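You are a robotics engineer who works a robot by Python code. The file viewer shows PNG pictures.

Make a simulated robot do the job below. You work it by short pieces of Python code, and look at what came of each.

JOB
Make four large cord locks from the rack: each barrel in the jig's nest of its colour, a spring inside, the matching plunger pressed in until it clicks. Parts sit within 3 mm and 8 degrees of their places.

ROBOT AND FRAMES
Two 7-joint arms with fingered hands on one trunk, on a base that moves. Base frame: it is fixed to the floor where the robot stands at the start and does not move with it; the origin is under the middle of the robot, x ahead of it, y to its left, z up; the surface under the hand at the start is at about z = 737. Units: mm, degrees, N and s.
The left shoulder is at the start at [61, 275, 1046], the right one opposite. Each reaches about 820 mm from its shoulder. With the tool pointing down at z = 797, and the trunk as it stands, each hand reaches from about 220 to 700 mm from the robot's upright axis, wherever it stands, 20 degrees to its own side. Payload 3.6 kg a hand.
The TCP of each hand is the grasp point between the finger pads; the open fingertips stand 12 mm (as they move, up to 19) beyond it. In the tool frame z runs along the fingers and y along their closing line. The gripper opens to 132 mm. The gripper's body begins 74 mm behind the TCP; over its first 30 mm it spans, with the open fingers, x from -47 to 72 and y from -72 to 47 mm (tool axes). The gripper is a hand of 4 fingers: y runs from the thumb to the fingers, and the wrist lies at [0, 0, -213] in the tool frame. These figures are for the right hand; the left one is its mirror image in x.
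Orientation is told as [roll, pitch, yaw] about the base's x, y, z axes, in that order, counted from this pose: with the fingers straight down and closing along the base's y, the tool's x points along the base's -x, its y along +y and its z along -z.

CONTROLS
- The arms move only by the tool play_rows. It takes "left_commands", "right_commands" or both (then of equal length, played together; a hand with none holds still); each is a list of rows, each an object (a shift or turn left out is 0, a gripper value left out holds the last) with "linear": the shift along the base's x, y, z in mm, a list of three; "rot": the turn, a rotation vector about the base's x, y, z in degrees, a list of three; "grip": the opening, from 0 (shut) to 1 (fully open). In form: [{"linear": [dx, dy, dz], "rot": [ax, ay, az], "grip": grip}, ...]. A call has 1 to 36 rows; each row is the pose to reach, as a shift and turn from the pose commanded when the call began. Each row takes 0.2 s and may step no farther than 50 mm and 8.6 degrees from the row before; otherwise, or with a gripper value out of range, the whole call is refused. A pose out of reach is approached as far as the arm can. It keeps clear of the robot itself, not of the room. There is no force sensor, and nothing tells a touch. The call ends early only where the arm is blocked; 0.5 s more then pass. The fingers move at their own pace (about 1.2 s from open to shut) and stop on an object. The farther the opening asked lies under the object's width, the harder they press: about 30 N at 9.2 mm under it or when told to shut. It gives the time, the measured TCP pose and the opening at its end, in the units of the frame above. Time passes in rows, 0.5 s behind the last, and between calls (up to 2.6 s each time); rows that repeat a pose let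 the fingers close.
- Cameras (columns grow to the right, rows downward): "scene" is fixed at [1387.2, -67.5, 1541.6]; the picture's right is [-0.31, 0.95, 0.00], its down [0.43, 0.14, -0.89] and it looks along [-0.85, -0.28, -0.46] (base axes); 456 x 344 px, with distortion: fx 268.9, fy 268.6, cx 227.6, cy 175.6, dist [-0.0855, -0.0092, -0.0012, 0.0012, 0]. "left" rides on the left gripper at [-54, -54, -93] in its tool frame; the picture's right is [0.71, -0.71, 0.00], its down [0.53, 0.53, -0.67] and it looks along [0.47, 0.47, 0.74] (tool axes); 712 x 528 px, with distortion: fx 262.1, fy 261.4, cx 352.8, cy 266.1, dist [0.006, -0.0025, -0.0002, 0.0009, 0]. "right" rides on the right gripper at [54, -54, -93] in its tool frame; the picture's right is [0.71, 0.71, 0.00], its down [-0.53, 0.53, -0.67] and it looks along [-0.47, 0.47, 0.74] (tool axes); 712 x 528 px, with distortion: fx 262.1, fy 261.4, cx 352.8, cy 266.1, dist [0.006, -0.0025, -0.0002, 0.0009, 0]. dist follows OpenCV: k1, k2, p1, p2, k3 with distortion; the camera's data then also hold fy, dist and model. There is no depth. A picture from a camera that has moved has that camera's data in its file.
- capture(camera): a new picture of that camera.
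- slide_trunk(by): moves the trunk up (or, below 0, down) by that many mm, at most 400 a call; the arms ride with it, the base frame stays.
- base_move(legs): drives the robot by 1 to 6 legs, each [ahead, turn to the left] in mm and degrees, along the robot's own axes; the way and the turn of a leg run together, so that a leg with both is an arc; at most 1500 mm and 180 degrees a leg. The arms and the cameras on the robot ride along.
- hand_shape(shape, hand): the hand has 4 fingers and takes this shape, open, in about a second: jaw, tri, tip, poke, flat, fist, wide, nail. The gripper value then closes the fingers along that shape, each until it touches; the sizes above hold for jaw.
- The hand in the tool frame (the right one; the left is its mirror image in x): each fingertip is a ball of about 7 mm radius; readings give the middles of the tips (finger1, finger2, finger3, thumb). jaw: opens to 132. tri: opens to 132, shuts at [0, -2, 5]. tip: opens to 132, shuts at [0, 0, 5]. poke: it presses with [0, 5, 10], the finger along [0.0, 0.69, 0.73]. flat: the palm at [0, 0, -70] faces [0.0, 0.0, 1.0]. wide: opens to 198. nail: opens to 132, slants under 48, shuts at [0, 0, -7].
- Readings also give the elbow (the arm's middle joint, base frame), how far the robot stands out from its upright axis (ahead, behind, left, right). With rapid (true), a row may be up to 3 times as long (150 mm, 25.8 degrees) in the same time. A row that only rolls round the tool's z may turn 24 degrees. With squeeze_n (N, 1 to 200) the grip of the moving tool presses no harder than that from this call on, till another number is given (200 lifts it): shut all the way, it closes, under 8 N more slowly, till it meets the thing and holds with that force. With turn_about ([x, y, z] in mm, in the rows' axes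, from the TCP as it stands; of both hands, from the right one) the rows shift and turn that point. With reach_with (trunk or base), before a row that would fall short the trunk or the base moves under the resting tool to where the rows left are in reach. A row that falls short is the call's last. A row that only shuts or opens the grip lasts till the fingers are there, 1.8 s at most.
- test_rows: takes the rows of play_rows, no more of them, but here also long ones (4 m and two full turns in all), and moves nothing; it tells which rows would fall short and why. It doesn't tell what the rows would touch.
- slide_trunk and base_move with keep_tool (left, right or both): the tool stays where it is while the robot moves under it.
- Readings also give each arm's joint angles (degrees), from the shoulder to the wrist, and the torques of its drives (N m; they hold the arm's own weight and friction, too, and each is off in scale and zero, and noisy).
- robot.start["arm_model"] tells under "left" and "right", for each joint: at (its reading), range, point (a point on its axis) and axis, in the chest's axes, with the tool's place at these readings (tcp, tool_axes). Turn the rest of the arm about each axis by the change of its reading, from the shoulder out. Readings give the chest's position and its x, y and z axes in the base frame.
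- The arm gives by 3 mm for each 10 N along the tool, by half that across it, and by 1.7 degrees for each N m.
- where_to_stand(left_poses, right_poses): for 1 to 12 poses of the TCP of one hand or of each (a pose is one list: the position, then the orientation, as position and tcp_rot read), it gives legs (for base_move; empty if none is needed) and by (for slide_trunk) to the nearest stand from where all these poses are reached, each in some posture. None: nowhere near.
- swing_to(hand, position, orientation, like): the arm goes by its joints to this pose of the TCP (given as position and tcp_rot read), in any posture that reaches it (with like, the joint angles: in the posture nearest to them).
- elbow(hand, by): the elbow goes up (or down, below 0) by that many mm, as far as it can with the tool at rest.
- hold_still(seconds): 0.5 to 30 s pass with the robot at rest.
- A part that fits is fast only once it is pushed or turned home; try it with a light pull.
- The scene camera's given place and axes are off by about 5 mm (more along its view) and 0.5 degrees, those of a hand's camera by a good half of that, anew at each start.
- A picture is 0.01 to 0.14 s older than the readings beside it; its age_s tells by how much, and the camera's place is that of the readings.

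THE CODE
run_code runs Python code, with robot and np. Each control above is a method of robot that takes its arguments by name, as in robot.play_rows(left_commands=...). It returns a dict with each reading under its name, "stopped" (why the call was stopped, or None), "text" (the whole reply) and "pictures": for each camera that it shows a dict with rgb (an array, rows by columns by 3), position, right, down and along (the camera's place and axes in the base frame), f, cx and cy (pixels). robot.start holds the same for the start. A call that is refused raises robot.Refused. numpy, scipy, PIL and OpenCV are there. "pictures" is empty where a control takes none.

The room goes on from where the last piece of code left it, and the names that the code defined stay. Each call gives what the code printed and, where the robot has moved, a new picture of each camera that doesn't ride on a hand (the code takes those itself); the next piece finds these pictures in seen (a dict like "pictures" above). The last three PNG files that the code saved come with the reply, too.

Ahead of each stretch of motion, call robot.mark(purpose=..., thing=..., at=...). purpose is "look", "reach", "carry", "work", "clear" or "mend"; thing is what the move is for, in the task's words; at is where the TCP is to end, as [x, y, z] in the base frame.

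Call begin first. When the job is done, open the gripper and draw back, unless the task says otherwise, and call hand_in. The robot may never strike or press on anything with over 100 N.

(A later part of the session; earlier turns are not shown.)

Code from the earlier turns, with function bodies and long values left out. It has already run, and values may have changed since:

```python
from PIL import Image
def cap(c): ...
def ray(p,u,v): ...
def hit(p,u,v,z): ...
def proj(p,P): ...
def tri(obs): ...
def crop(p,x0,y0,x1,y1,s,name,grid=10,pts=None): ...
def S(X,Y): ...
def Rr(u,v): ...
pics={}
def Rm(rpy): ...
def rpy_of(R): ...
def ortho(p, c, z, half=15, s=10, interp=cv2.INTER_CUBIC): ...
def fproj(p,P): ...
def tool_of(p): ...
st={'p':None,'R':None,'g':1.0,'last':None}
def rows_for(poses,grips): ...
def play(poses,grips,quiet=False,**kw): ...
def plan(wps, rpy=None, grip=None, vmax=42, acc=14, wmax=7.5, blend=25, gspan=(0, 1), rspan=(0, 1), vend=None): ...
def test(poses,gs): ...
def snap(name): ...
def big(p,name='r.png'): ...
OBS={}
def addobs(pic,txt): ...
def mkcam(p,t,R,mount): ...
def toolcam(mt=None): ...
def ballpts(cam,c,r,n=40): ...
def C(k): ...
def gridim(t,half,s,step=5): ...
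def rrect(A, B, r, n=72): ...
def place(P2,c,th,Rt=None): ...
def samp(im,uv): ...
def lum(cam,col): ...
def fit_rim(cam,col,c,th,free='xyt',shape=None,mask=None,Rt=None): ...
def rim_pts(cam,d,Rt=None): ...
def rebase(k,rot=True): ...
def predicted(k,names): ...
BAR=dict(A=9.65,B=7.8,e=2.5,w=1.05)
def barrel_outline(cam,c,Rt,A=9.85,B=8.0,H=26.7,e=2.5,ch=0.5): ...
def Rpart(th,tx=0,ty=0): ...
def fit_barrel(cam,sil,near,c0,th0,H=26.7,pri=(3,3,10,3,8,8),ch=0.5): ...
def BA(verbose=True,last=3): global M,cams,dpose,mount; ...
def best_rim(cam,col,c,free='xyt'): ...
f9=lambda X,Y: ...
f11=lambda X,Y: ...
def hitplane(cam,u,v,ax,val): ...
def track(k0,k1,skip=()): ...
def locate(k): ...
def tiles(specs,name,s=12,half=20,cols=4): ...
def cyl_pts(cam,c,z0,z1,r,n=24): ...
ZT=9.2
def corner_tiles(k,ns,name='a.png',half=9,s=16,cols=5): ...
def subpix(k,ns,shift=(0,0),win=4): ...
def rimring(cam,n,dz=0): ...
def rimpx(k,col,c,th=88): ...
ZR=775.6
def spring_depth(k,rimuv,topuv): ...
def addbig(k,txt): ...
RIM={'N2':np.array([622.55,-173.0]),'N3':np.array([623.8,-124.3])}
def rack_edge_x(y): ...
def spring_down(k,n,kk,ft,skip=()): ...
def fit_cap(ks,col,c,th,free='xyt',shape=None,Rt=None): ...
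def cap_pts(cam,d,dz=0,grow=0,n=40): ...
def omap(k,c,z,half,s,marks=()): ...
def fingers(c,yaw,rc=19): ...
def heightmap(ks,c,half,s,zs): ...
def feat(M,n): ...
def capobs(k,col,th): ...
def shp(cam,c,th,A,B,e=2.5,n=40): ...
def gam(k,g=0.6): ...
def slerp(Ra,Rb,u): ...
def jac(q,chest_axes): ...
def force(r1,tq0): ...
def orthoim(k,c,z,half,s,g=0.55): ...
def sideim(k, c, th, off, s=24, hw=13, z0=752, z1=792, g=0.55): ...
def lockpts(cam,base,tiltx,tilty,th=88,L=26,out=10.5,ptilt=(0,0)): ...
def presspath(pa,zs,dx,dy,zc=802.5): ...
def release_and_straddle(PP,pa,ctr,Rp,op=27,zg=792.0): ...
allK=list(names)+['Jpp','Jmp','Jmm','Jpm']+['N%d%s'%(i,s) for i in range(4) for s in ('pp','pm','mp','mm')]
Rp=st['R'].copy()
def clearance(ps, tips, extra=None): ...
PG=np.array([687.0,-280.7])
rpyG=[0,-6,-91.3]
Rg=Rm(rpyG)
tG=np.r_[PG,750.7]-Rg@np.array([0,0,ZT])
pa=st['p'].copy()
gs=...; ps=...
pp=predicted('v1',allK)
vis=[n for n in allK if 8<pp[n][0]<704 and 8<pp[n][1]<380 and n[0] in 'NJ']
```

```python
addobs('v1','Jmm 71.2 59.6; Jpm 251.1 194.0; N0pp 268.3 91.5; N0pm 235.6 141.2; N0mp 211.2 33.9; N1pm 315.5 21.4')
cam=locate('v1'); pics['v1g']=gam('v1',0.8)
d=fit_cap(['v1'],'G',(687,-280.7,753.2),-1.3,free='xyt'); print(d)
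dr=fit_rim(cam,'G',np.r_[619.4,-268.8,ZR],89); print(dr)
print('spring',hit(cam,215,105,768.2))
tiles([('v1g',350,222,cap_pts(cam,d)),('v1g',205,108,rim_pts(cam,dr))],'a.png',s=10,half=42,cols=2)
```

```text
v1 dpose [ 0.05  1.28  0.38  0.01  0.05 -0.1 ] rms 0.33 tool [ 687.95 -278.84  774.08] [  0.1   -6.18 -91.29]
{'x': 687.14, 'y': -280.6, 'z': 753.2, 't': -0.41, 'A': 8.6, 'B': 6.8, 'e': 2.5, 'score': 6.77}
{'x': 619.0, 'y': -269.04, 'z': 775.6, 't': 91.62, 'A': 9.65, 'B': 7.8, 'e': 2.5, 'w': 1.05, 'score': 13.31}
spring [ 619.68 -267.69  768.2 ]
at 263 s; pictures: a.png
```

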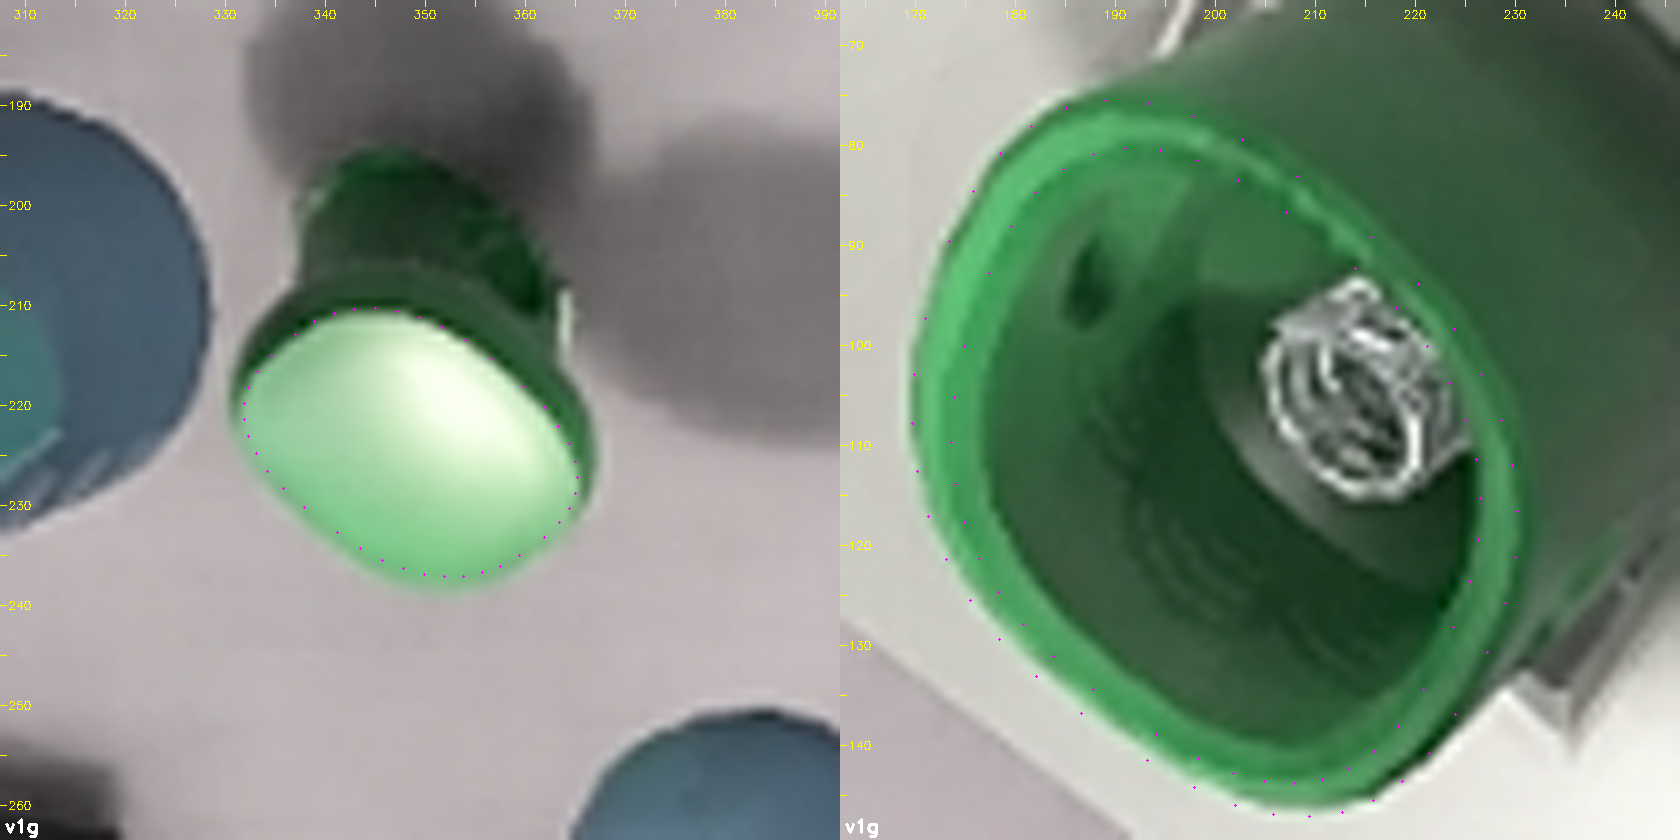

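```python
RIM['N0']=np.array([619.25,-269.0])
rebase('v1',rot=False)
pa=st['p'].copy(); Rq=st['R'].copy(); tg=np.r_[687.2,-280.7,750.7]-C('v1')['tool'][1]@np.array([0,0,ZT]); print(tg)
ps=[(pa+(tg-pa)*np.array([w,w,u]),Rq) for u,w in ((0.22,0.6),(0.58,1),(0.87,1),(1,1))]
r=play(ps,[29/132,28/132,26.5/132,26/132])
snap('v2'); track('v1','v2'); cam=locate('v2')
pics['v2g']=gam('v2',0.8)
d=fit_cap(['v2'],'G',(687.2,-280.7,753.2),-1,free='xyt'); print(d)
tiles([('v2g',350,232,cap_pts(cam,d)),('v2g',350,232,None)],'a.png',s=11,half=36,cols=2)
```

```text
[ 687.21 -279.71  759.85]
t 267.4 n 4 stopped None | cmd [ 687.21 -279.71  759.85] [  0.   -6.  -91.3] | read [685.1, -280.4, 763.0] [0.2, -6.1, -91.2] w 24.9
   tips [[95.5, 0.0, -9.9], [-0.2, 19.2, 4.5], [-93.1, -0.3, -6.7], [0.7, -19.6, 5.1]] q [30.0, 113.9, -59.5, 99.7, 106.0, -58.8, 43.2] tq [3.28, 11.34, 4.52, -1.68, 0.04, -0.08, 0.0]
    ["right joints allow a turn about the tool's z of: [130.0, -210.0]"]
v2 tool from cam [ 685.26 -281.1   760.68] [  0.14  -6.08 -91.14]
[('Jmm', 40.5, 69.2), ('Jpm', 251.0, 203.6), ('N0pp', 261.1, 104.3), ('N0pm', 232.1, 159.8), ('N0mp', 195.2, 41.4), ('N1pm', 312.8, 27.1)]
v2 dpose [ 1.39  1.17  0.57 -0.06 -0.07 -0.23] rms 3.4 tool [ 686.65 -279.93  761.25] [  0.21  -6.14 -91.37]
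{'x': 687.28, 'y': -280.97, 'z': 753.2, 't': -0.19, 'A': 8.6, 'B': 6.8, 'e': 2.5, 'score': 7.11}
at 268 s; pictures: scene, a.png
```

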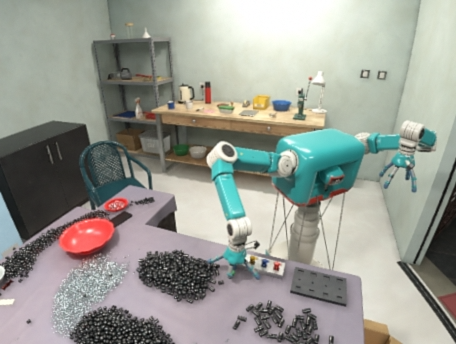

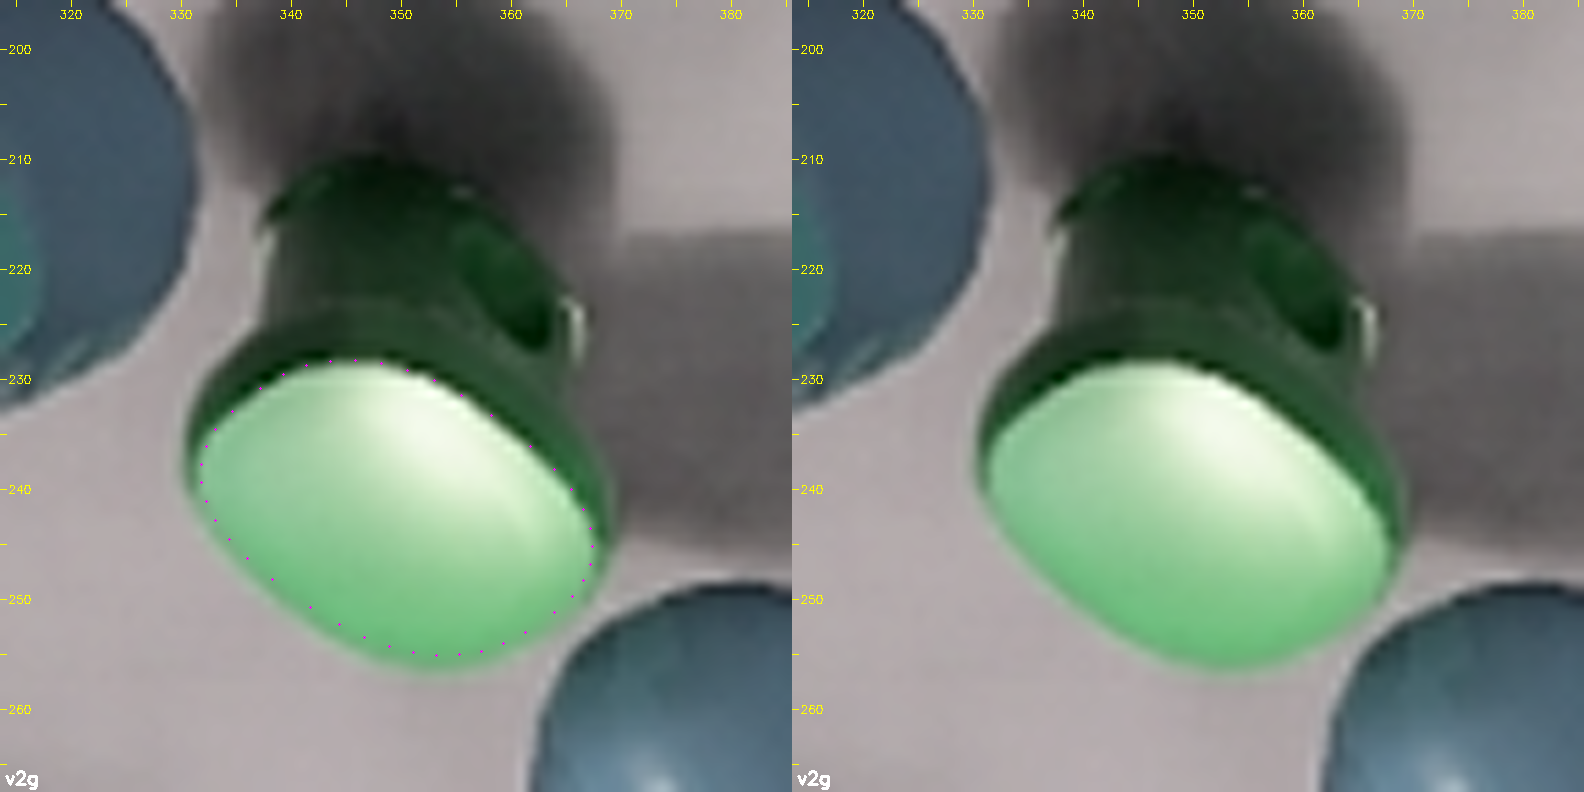

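```python
corner_tiles('v2',['Jmm','Jpm','N0pp','N0pm','N0mp','N1pm'],'b.png',cols=3,half=10,s=16)
```

```text
{'Jmm': [40.7, 69.1], 'Jpm': [244.9, 211.1], 'N0pp': [261.3, 104.4], 'N0pm': [226.3, 156.6], 'N0mp': [195.6, 41.9], 'N1pm': [313.4, 26.7]}
at 268 s; pictures: b.png
```

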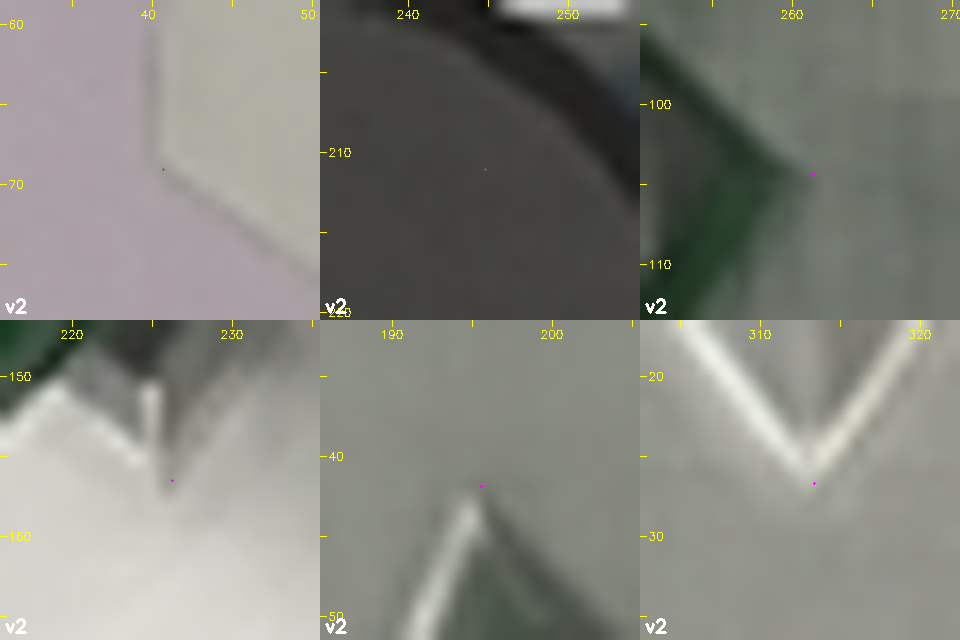

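```python
OBS['v2']=[o for o in OBS['v2'] if o[0] not in ('Jpm','N0pm')]; addobs('v2','N0pm 225.8 157.2'); cam=locate('v2')
d=fit_cap(['v2'],'G',(687.2,-280.7,753.2),-1,free='xyt'); print(d)
rebase('v2',rot=False)
tg=np.r_[d['x'],d['y'],750.7]-cam['tool'][1]@np.array([0.2,-0.1,ZT]); print(st['p'],tg)
assert np.linalg.norm(tg-st['p'])<2.5
r=play([(tg,Rq),(tg,Rq)],[22.5/132,0],squeeze_n=4)
snap('v3'); track('v2','v3'); cam=locate('v3'); pics['v3g']=gam('v3',0.8)
d3=fit_cap(['v3'],'G',(d['x'],d['y'],753.2),-1,free='xyt'); print(d3)
tiles([('v3g',350,232,cap_pts(cam,d)),('v2g',350,232,None)],'a.png',s=11,half=36,cols=2)
```

```text
v2 dpose [ 1.47  1.31  0.39 -0.    0.03 -0.17] rms 0.31 tool [ 686.73 -279.79  761.07] [  0.11  -6.09 -91.3 ]
{'x': 687.26, 'y': -280.7, 'z': 753.2, 't': -0.15, 'A': 8.6, 'B': 6.8, 'e': 2.5, 'score': 7.02}
[ 686.73 -279.79  761.07] [ 687.36 -279.93  759.87]
t 271.9 n 2 stopped None | cmd [ 687.36 -279.93  759.87] [  0.   -6.  -91.3] | read [686.0, -279.6, 760.8] [0.2, -6.1, -91.2] w 16.3
   tips [[94.3, -0.4, -7.1], [0.0, 13.5, 5.2], [-95.1, 0.0, -8.8], [0.5, -14.3, 5.3]] q [30.0, 113.6, -59.5, 99.5, 105.8, -58.8, 43.3] tq [3.03, 11.1, 4.33, -1.58, -0.03, 0.01, 0.0]
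    ["right joints allow a turn about the tool's z of: [130.0, -210.0]"]
v3 tool from cam [ 685.83 -279.99  759.65] [  0.12  -6.16 -91.22]
[('Jmm', 33.5, 69.8), ('N0pp', 257.3, 105.6), ('N0mp', 189.7, 41.9), ('N1pm', 309.0, 27.4), ('N0pm', 222.1, 158.8)]
v3 dpose [ 1.44  0.63 -0.08 -0.01  0.02 -0.07] rms 0.25 tool [ 687.28 -279.36  759.57] [  0.1   -6.17 -91.28]
{'x': 687.32, 'y': -281.11, 'z': 753.2, 't': -1.16, 'A': 8.6, 'B': 6.8, 'e': 2.5, 'score': 7.57}
at 272 s; pictures: scene, a.png
```

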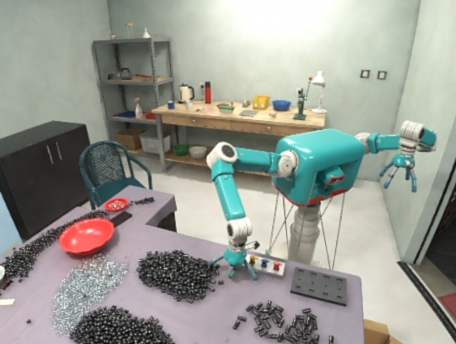

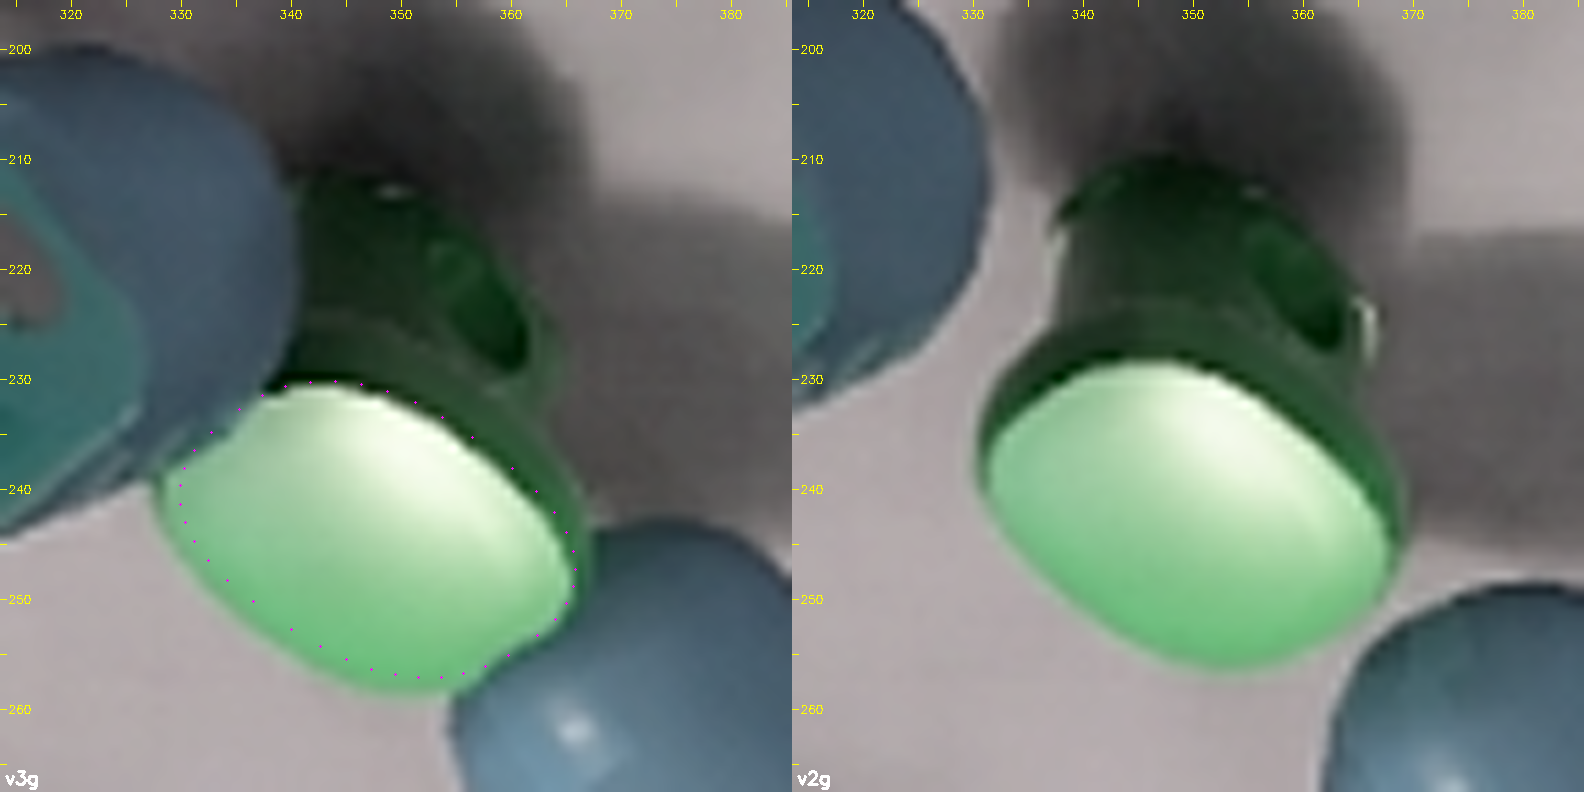

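```python
rebase('v3',rot=False)
t,R=C('v3')['tool']
capT=R.T@(np.array([687.3,-281.0,753.2])-t); axT=R.T@np.array([0,0,-1.])
held=dict(cap=capT,ax=axT,foot=capT+16.1*axT); print(held)
rpyN=[0,-6.1,-0.5]; Rn=Rm(rpyN)
tgt=np.r_[RIM['N0'],ZR+4.5]-Rn@held['foot']; print(tgt,Rn@axT)
pa=st['p'].copy()
ps,gs=plan([[pa[0],pa[1],821],[tgt[0]+2,tgt[1]-0.5,821],tgt],rpy=rpyN,vmax=40,acc=10,blend=[22,12],rspan=(0.2,0.95),vend=6,wmax=8.4)
for p,R_ in ps: print(p,rpy_of(R_))
print(clearance(ps,[[82,0,0.5],[0,13.5,5.2],[-86,0,-2],[0,-14.3,5.3]]))
print(test(ps,gs)[:200])
```

```text
{'cap': array([-0.95,  0.05,  6.51]), 'ax': array([ 0.11, -0.  ,  0.99]), 'foot': array([ 0.78,  0.02, 22.52])}
[ 617.63 -269.01  802.57] [-0. -0. -1.]
[ 687.28 -279.36  760.91] [  0.   -6.  -91.3]
[ 687.28 -279.36  764.94] [  0.   -6.  -91.3]
[ 687.28 -279.36  771.65] [  0.   -6.  -91.3]
[ 687.28 -279.36  781.04] [  0.    -6.   -89.84]
[ 687.28 -279.36  791.77] [  0.01  -6.01 -85.23]
[ 687.11 -279.33  802.5 ] [  0.01  -6.01 -79.44]
[ 684.02 -278.88  812.66] [  0.01  -6.02 -72.68]
[ 675.92 -277.7   819.29] [  0.02  -6.03 -65.18]
[ 665.49 -276.18  821.  ] [  0.02  -6.04 -57.16]
[ 654.87 -274.64  821.  ] [  0.02  -6.05 -48.84]
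[ 644.24 -273.09  821.  ] [  0.02  -6.06 -40.45]
[ 633.89 -271.58  821.  ] [  0.02  -6.07 -32.2 ]
[ 625.27 -270.31  819.88] [  0.02  -6.08 -24.31]
[ 620.06 -269.5   815.12] [  0.01  -6.08 -17.01]
[ 618.44 -269.2   809.77] [  0.01  -6.09 -10.52]
[ 617.98 -269.09  805.77] [ 0.   -6.1  -5.05]
[ 617.72 -269.03  803.37] [ 0.   -6.1  -0.84]
[ 617.63 -269.01  802.57] [ 0.  -6.1 -0.5]
{('f1', 'N1'): np.float64(13.8), ('f2', 'N0'): np.float64(11.0), ('th', 'N0'): np.float64(11.1)}
every row is in reach
right fingertips at the last pose, as now bent (base frame): [[535.0, -269.0, 794.0], [618.0, -255.0, 797.0], [701.0, -270.0, 812.0], [618.0, -284.0, 797.0]]
at 276 s; pictures: scene
```

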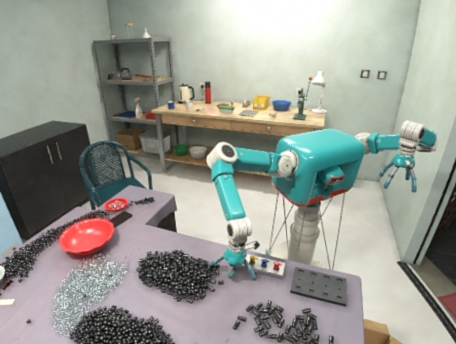

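```python
robot.mark(purpose='carry',thing='green plunger',at=[float(tgt[0]),float(tgt[1]),792.0])
r=play(ps,gs)
snap('v4'); big(pics['v4'])
corner_tiles('v4',['N0mm','N0mp','N0pm','N1mm','N1mp','N2mp','Jmm','Jpm','Jmp','N3mp'],'b.png',cols=5)
crop(gam('v4',0.75),315,175,395,275,10,'a.png')
```

```text
t 279.7 n 18 stopped None | cmd [ 617.63 -269.01  802.57] [ 0.  -6.1 -0.5] | read [617.6, -269.4, 804.0] [0.1, -6.1, -0.3] w 13.5
   tips [[83.6, 0.1, 0.4], [-0.1, 14.7, 6.5], [-84.6, 0.4, -0.6], [-0.1, -14.0, 6.5]] q [38.4, 131.6, -71.5, 122.3, 106.8, -43.4, -42.6] tq [0.81, 8.74, 4.14, -1.71, -0.08, -0.01, 0.0]
    ["right joints allow a turn about the tool's z of: [250.0, -130.0]"]
v4 tool from cam [ 616.88 -270.01  800.05] [ 0.13 -6.07 -0.38]
{'N0mm': [353.4, 178.2], 'N0mp': [381.8, 207.1], 'N0pm': [327.6, 199.9], 'N1mm': [407.3, 233.1], 'N1mp': [428.2, 254.2], 'N2mp': [463.3, 289.8], 'Jmm': [378.4, 108.5], 'Jpm': [287.3, 197.1], 'Jmp': [537.0, 314.3], 'N3mp': [490.8, 317.8]}
at 280 s; pictures: scene, r.png, b.png, a.png
```

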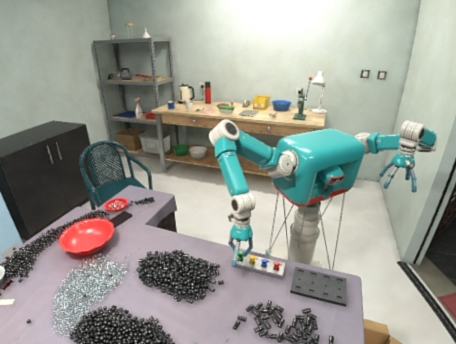

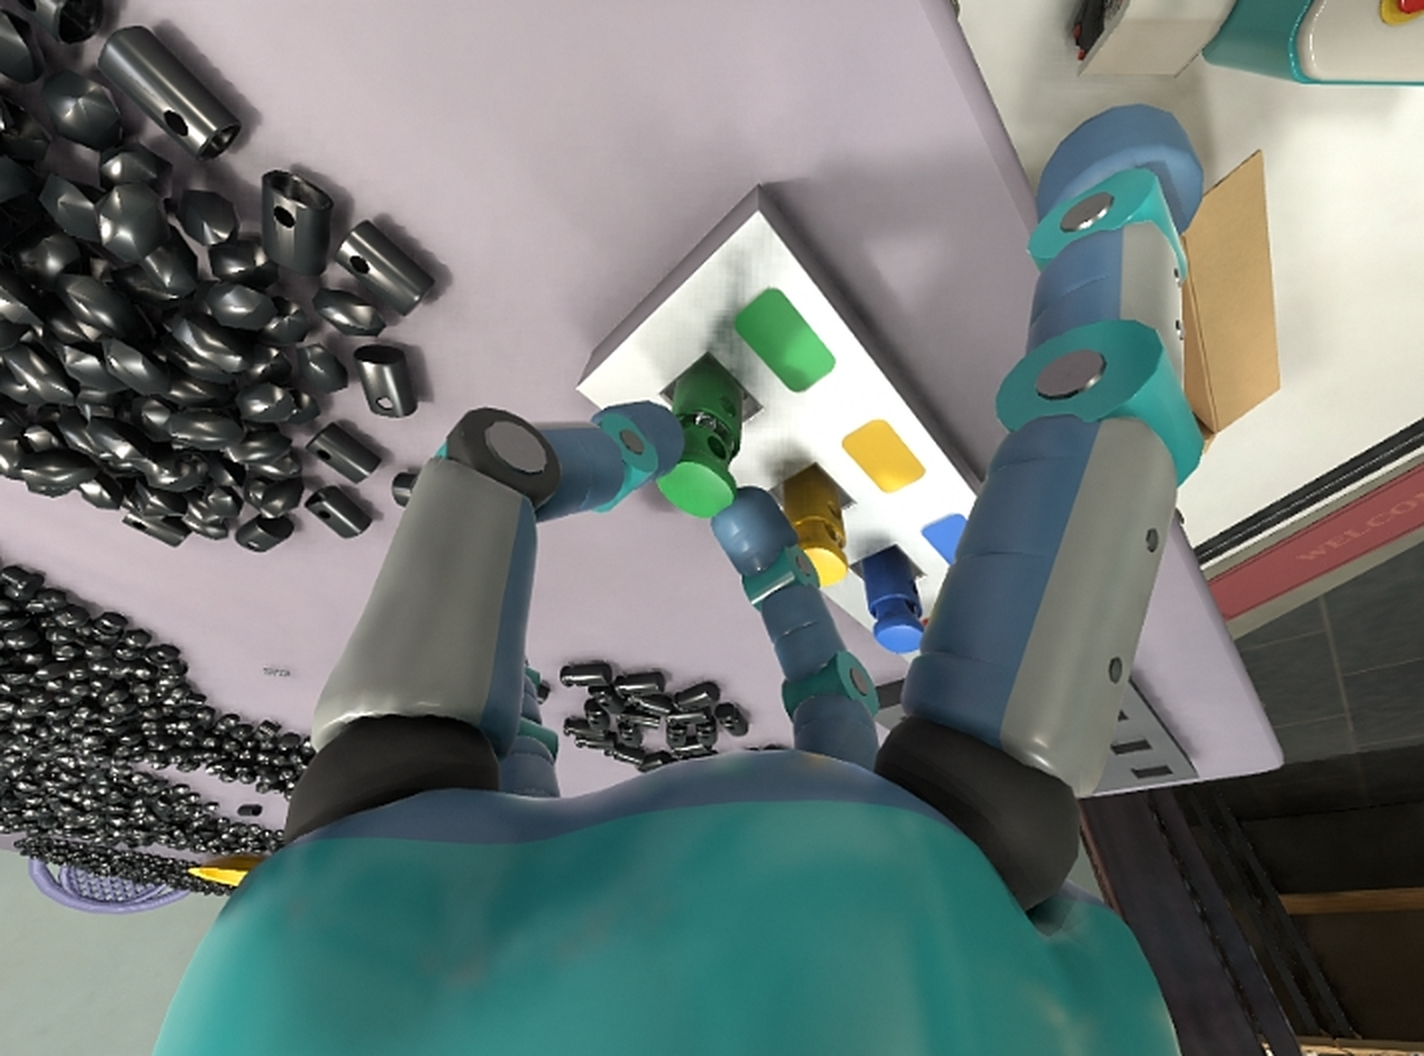

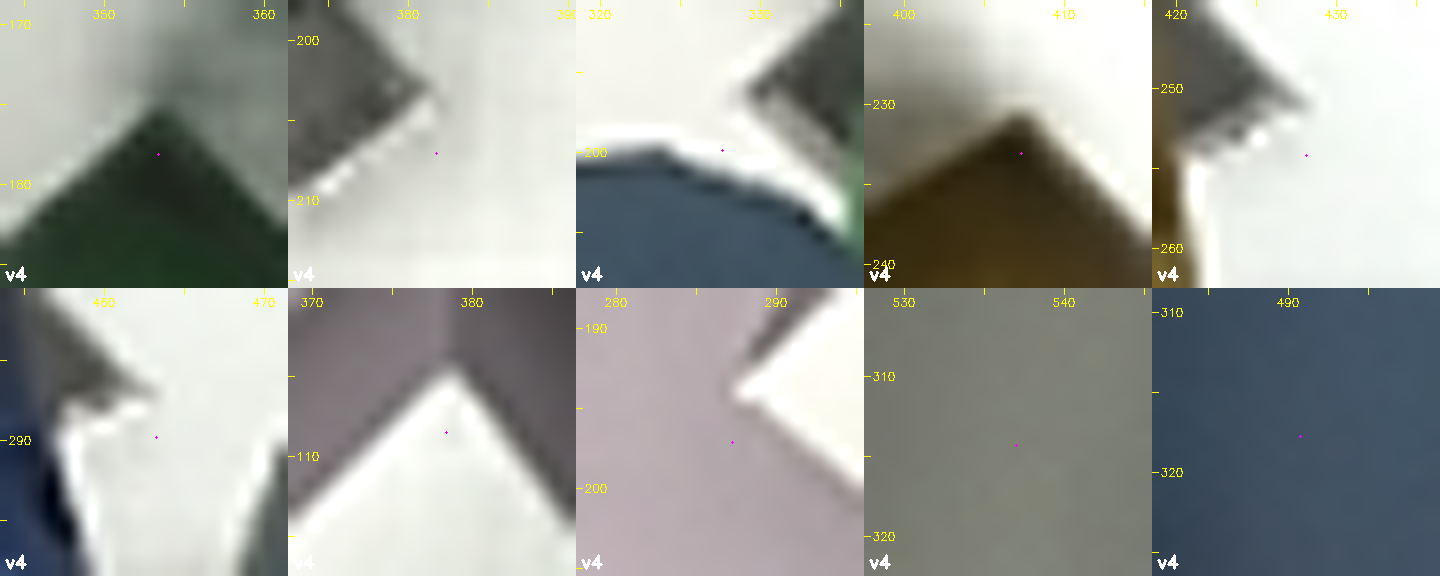

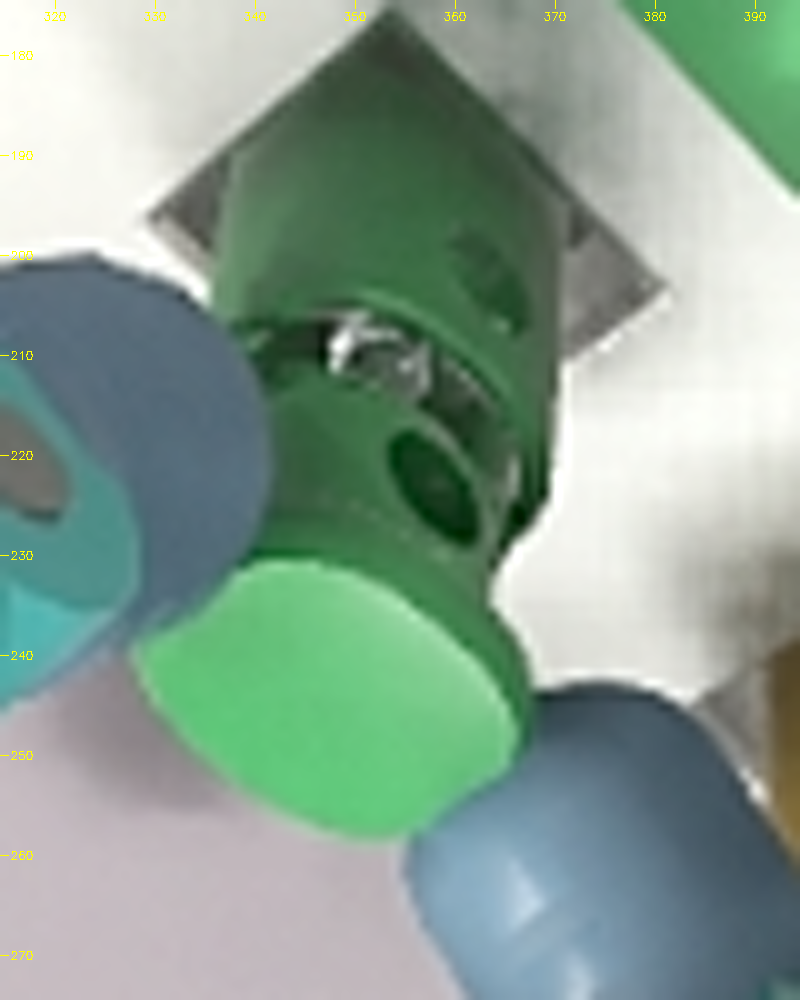

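```python
addobs('v4','N0mm 353.6 174.6; N0mp 381.9 203.3; N0pm 328.4 196.3; N1mm 407.1 230.0; N1mp 428.7 251.0; N2mp 463.7 287.3; Jmm 378.7 104.2; Jpm 287.0 194.0')
cam=locate('v4'); t,R=cam['tool']
f=t+R@held['foot']; cp=t+R@held['cap']; print('foot',f,'cap',cp,'rim',RIM['N0'])
pics['v4g']=gam('v4',0.7); pics['v3g']=gam('v3',0.6)
dG=fit_cap(['v4'],'G',cp,90,free='xyt'); print(dG)
pts=np.vstack([rim_pts(cam,dict(x=RIM['N0'][0],y=RIM['N0'][1],z=ZR,t=90.5,**BAR)),shp(cam,cp,90,8.6,6.8)])
tiles([('v4g',350,228,pts),('v3g',350,228,None)],'a.png',s=13,half=32,cols=2)
```

```text
v4 dpose [ 0.96  0.89  1.33  0.03 -0.01 -0.03] rms 0.29 tool [ 617.83 -269.12  801.38] [ 0.16 -6.07 -0.42]
foot [ 619.44 -269.05  778.91] cap [ 619.46 -269.06  795.01] rim [ 619.25 -269.  ]
{'x': 619.33, 'y': -269.08, 'z': 795.01, 't': 96.16, 'A': 8.6, 'B': 6.8, 'e': 2.5, 'score': 5.39}
at 280 s; pictures: a.png
```

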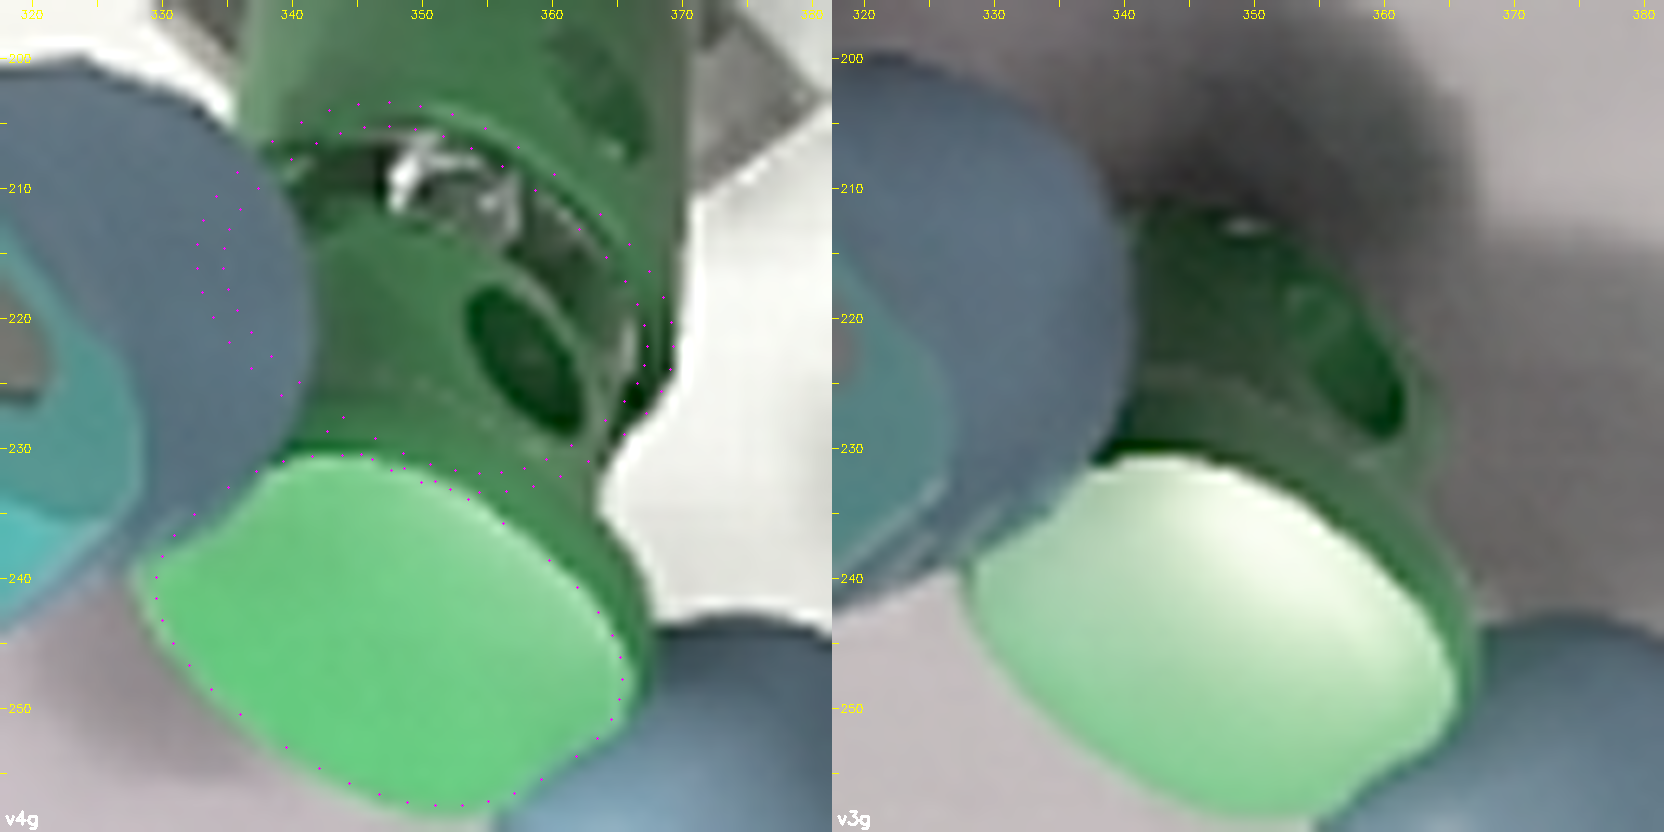

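```python
rebase('v4',rot=False); pa=st['p'].copy(); Rn=st['R'].copy()
dxy=np.array([-0.1,0.0]); dz=-9.5
ps=[(pa+np.r_[dxy*w,z],Rn) for w,z in ((1,-1.6),(1,-4.4),(1,-7.5),(1,dz))]
r=play(ps,[0]*len(ps)); print(force(r,[0.81,8.74,4.14,-1.71,-0.08,-0.01,0.0]))
snap('v5'); track('v4','v5',skip=('N0pm',)); cam=locate('v5'); t,R=cam['tool']
pics['v5g']=gam('v5',0.7)
pts=np.vstack([rim_pts(cam,dict(x=RIM['N0'][0],y=RIM['N0'][1],z=ZR,t=90,**BAR)),shp(cam,np.r_[RIM['N0'],786.6],90,8.6,6.8)])
tiles([('v5g',350,222,pts),('v5g',350,222,None)],'a.png',s=11,half=40,cols=2)
```

```text
t 284.4 n 4 stopped None | cmd [ 617.73 -269.12  791.88] [ 0.  -6.1 -0.5] | read [615.5, -270.3, 794.6] [0.1, -6.1, -0.4] w 13.5
   tips [[83.6, 0.1, 0.4], [-0.1, 14.7, 6.5], [-86.9, -0.3, -0.7], [-0.1, -14.0, 6.5]] q [37.6, 130.8, -72.0, 122.4, 105.4, -42.1, -41.5] tq [0.86, 8.89, 3.52, -1.15, -0.01, -0.14, -0.02]
    ["right joints allow a turn about the tool's z of: [250.0, -130.0]"]
(array([-1.7, -0.3,  0.8]), array([ 0.31,  0.05, -0.33,  0.07, -0.08,  0.15, -0.02]), -0.8)
v5 tool from cam [ 616.7  -270.2   792.69] [ 0.08 -6.15 -0.38]
[('N0mm', 345.4, 184.1), ('N0mp', 382.1, 213.5), ('N1mm', 407.0, 240.1), ('N1mp', 429.2, 261.1), ('N2mp', 465.2, 296.9), ('Jmm', 376.8, 113.7), ('Jpm', 282.7, 203.7)]
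v5 dpose [-0.06  0.88  0.38  0.05 -0.   -0.1 ] rms 1.61 tool [ 616.64 -269.32  793.07] [ 0.13 -6.15 -0.48]
at 285 s; pictures: scene, a.png
```

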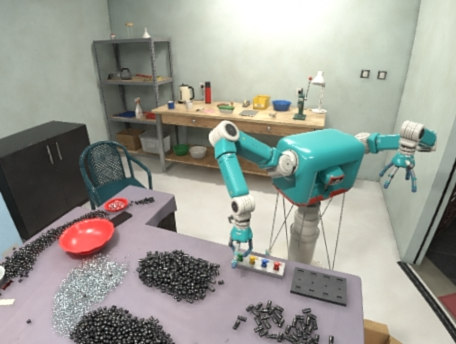

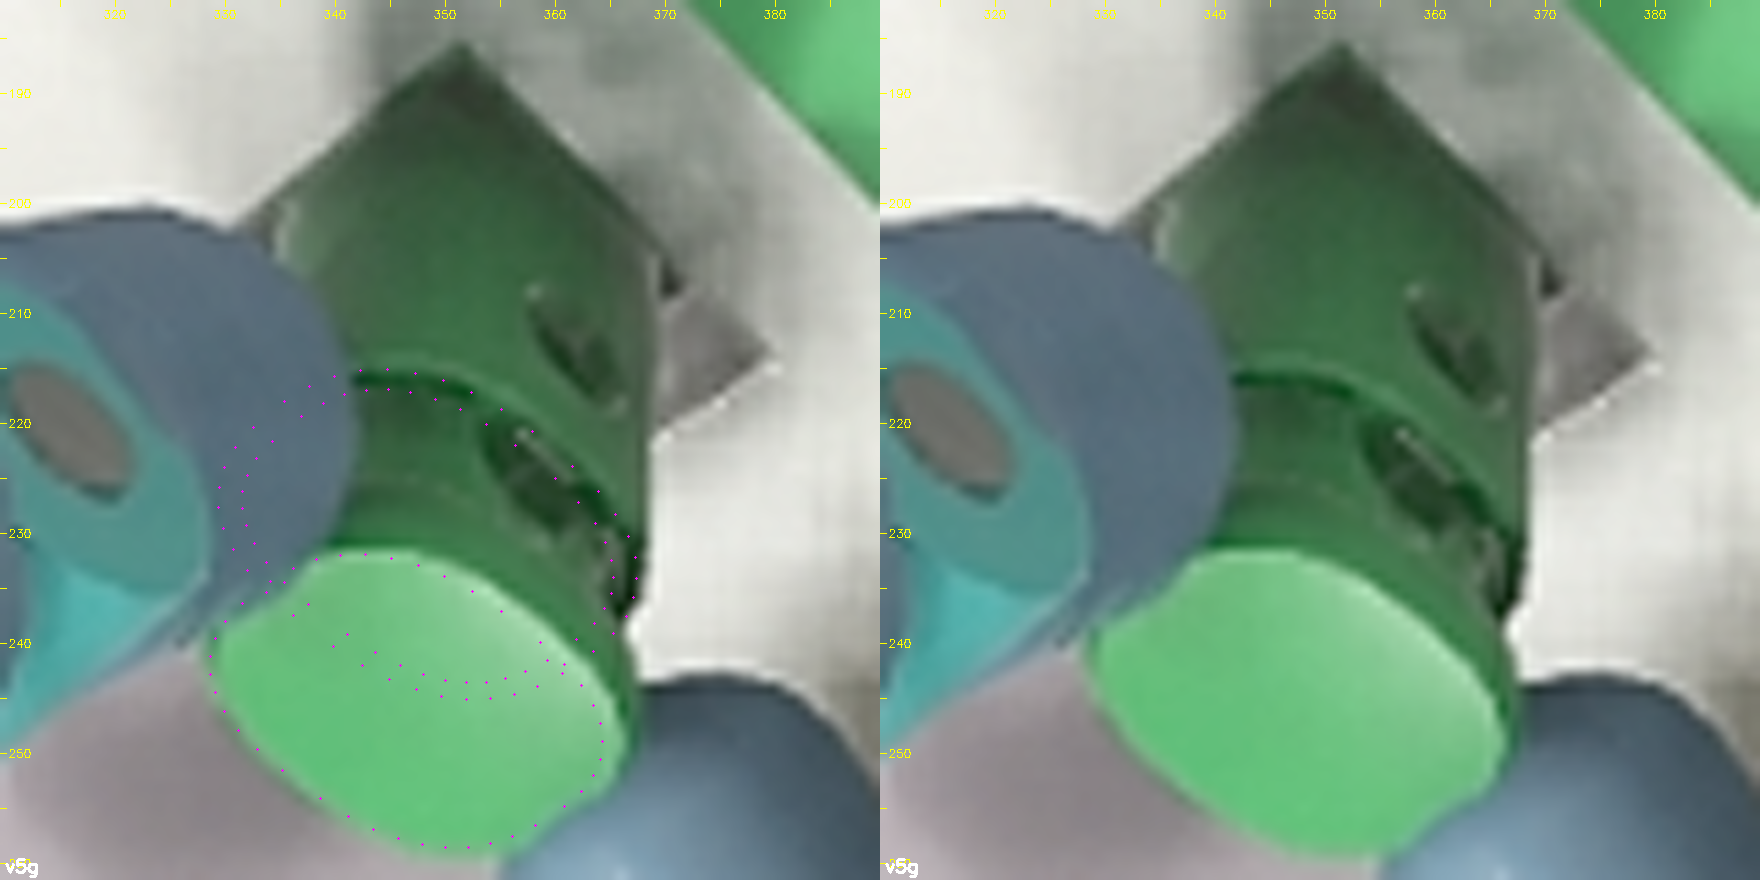

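```python
pd=st['p'].copy(); Ra=st['R'].copy(); Rp=Rm([0,0,-0.5])
pT=np.r_[RIM['N0']-(Rp@np.array([0.0,1.0,ZT]))[:2]+[0.5,0.5],806.8]; print(pT)
robot.mark(purpose='work',thing='green plunger',at=[float(pT[0]),float(pT[1]),801.0])
ps=[(pd,Ra)];gs=[28/132]
for u,w,g in ((0.35,0.1,28),(0.8,0.55,28),(1,1,28),(1,1,14),(1,1,1)):
    ps.append((pd+(pT-pd)*np.array([w,w,u]),slerp(Ra,Rp,w))); gs.append(g/132)
r=play(ps,gs,squeeze_n=200); tq0=r['right_joint torques']
snap('v6'); pics['v6g']=gam('v6',0.7)
corner_tiles('v6',['N0mm','N0mp','N0pm','N1mm','N1mp','N2mp','Jmm','Jpm'],'b.png',cols=4,half=8,s=18)
crop(pics['v6g'],315,165,390,265,9,'a.png')
```

```text
[ 619.74 -269.5   806.8 ]
t 288.8 n 6 stopped None | cmd [ 619.74 -269.5   806.8 ] [ 0.   0.  -0.5] | read [618.5, -269.9, 809.0] [0.0, 0.0, -0.5] w 0.0
   tips [[92.8, -0.4, -5.6], [0.4, 4.4, 5.2], [-93.4, 0.0, -7.2], [0.7, -3.3, 5.1]] q [39.9, 129.2, -70.3, 116.9, 114.4, -51.6, -49.1] tq [1.56, 9.27, 4.29, -1.65, 0.03, -0.1, -0.01]
    ["right joints allow a turn about the tool's z of: [250.0, -120.0]"]
v6 tool from cam [ 617.98 -269.55  806.14] [ 0.06 -0.09 -0.36]
{'N0mm': [348.5, 176.0], 'N0mp': [376.0, 203.9], 'N0pm': [323.8, 198.8], 'N1mm': [401.0, 229.3], 'N1mp': [421.5, 250.0], 'N2mp': [456.3, 285.2], 'Jmm': [371.1, 107.9], 'Jpm': [284.3, 197.5]}
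at 289 s; pictures: scene, b.png, a.png
```

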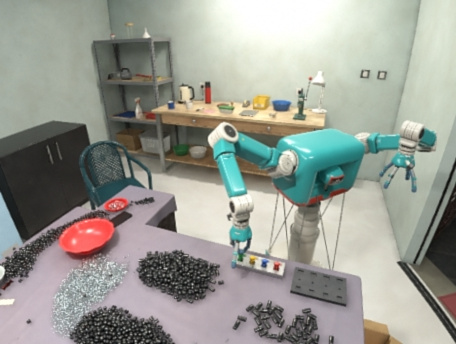

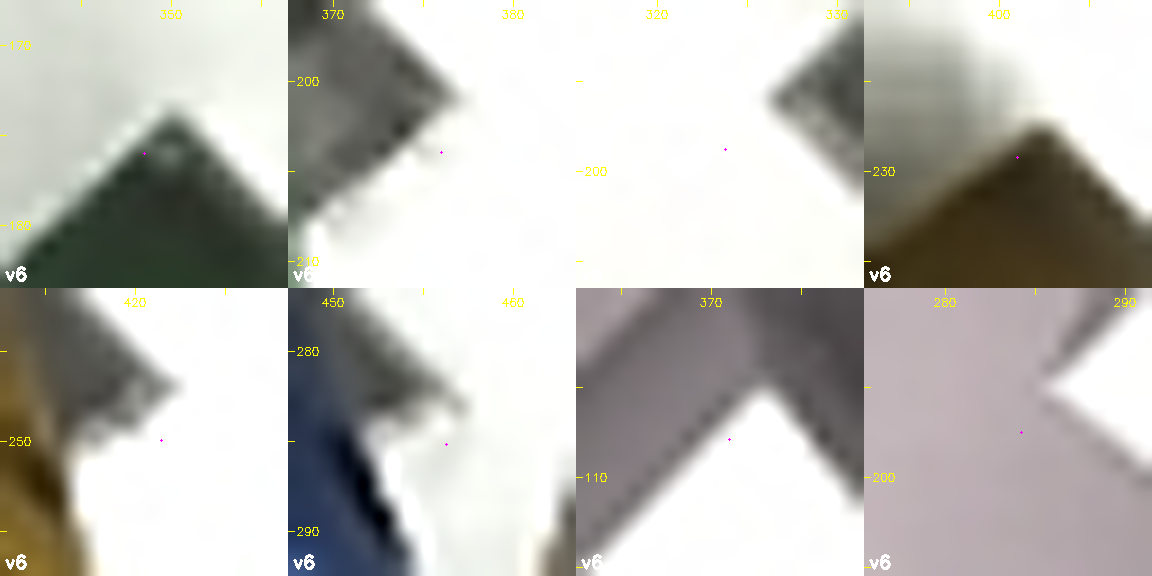

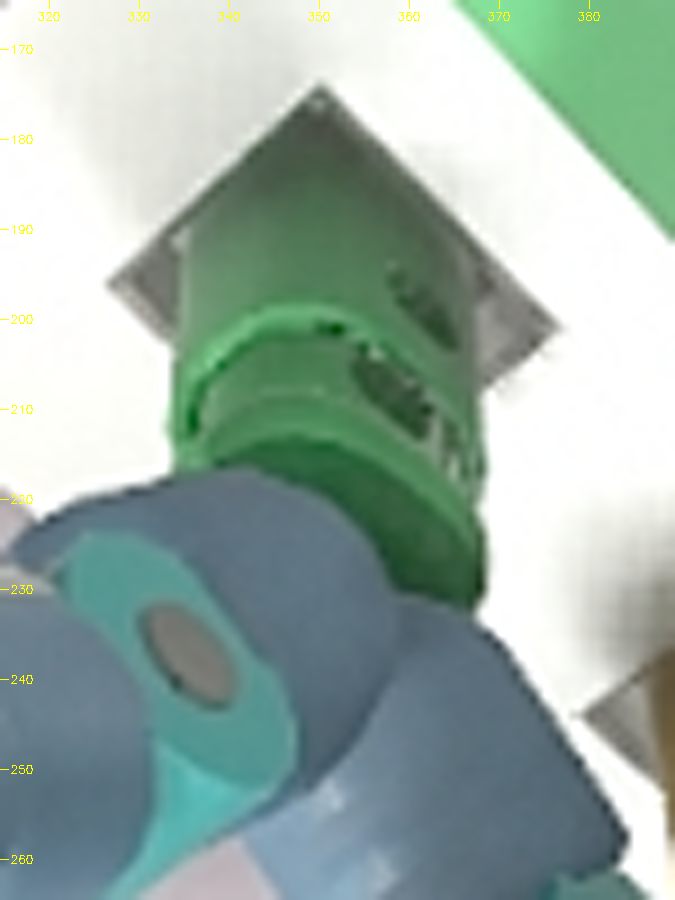

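```python
addobs('v6','N0mm 350.2 173.2; N0mp 377.5 201.0; N0pm 325.7 196.0; N1mm 402.4 226.9; N1mp 422.9 247.0; N2mp 457.8 283.3; Jmm 372.9 104.6; Jpm 285.2 195.0')
cam=locate('v6'); rebase('v6',rot=False)
pa=st['p'].copy(); Rp=st['R'].copy()
xy=RIM['N0']-(cam['tool'][1]@np.array([0.3,0.7,ZT]))[:2]; print(pa,xy)
pts=np.vstack([rim_pts(cam,dict(x=RIM['N0'][0],y=RIM['N0'][1],z=ZR,t=90,**BAR)),shp(cam,np.r_[RIM['N0'],786.6],90,8.6,6.8)])
assert np.linalg.norm(xy-pa[:2])<2.5 and 805<pa[2]<810
pc=np.r_[xy,pa[2]]
PP=presspath(pc,[805.3,802,798,794,790,786,783,781.8],-1.0,-3.0)
r=play([(p,Rp) for p in PP],[st['g']]*len(PP)); print(force(r,tq0))
snap('v7'); pics['v7g']=gam('v7',0.7); track('v6','v7'); cam=locate('v7')
pts2=np.vstack([rim_pts(cam,dict(x=RIM['N0'][0],y=RIM['N0'][1],z=ZR,t=90,**BAR)),shp(cam,np.r_[RIM['N0'],786.6],90,8.6,6.8)])
tiles([('v6g',352,213,pts),('v7g',352,213,pts2)],'a.png',s=16,half=24,cols=2)
```

```text
v6 dpose [ 1.49  0.24  0.87  0.02 -0.01 -0.04] rms 0.27 tool [ 619.46 -269.3   807.  ] [ 0.07 -0.1  -0.4 ]
[ 619.46 -269.3   807.  ] [ 619.53 -269.71]
t 294.0 n 8 stopped None | cmd [ 618.53 -272.71  781.8 ] [ 0.   0.  -0.5] | read [619.2, -271.4, 802.0] [0.0, -1.1, -0.4] w 0.0
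   tips [[83.3, 0.2, 1.2], [-0.5, 2.8, 3.9], [-75.2, 0.5, 4.0], [-0.7, -3.1, 4.1]] q [39.1, 128.3, -71.2, 116.6, 113.1, -49.5, -48.8] tq [-6.15, -3.13, -3.81, 2.25, -0.14, 0.37, 0.01]
    ["right joints allow a turn about the tool's z of: [250.0, -120.0]"]
(array([  2.7,   0.6, -42.5]), array([-0.29,  0.03,  0.25,  0.04, -0.03,  0.07,  0.02]), -40.2)
v7 tool from cam [ 619.7  -272.12  801.32] [-0.07 -0.93 -0.42]
[('N0mm', 354.7, 180.3), ('N0mp', 382.6, 208.6), ('N0pm', 329.0, 203.4), ('N1mm', 407.9, 234.6), ('N1mp', 428.7, 254.8), ('N2mp', 484.2, 283.1), ('Jmm', 379.1, 110.8), ('Jpm', 287.7, 202.1)]
v7 dpose [ 0.15  0.35 -0.74  0.08  0.   -0.21] rms 5.44 tool [ 619.85 -271.78  800.59] [ 0.01 -0.93 -0.63]
at 295 s; pictures: scene, a.png
```

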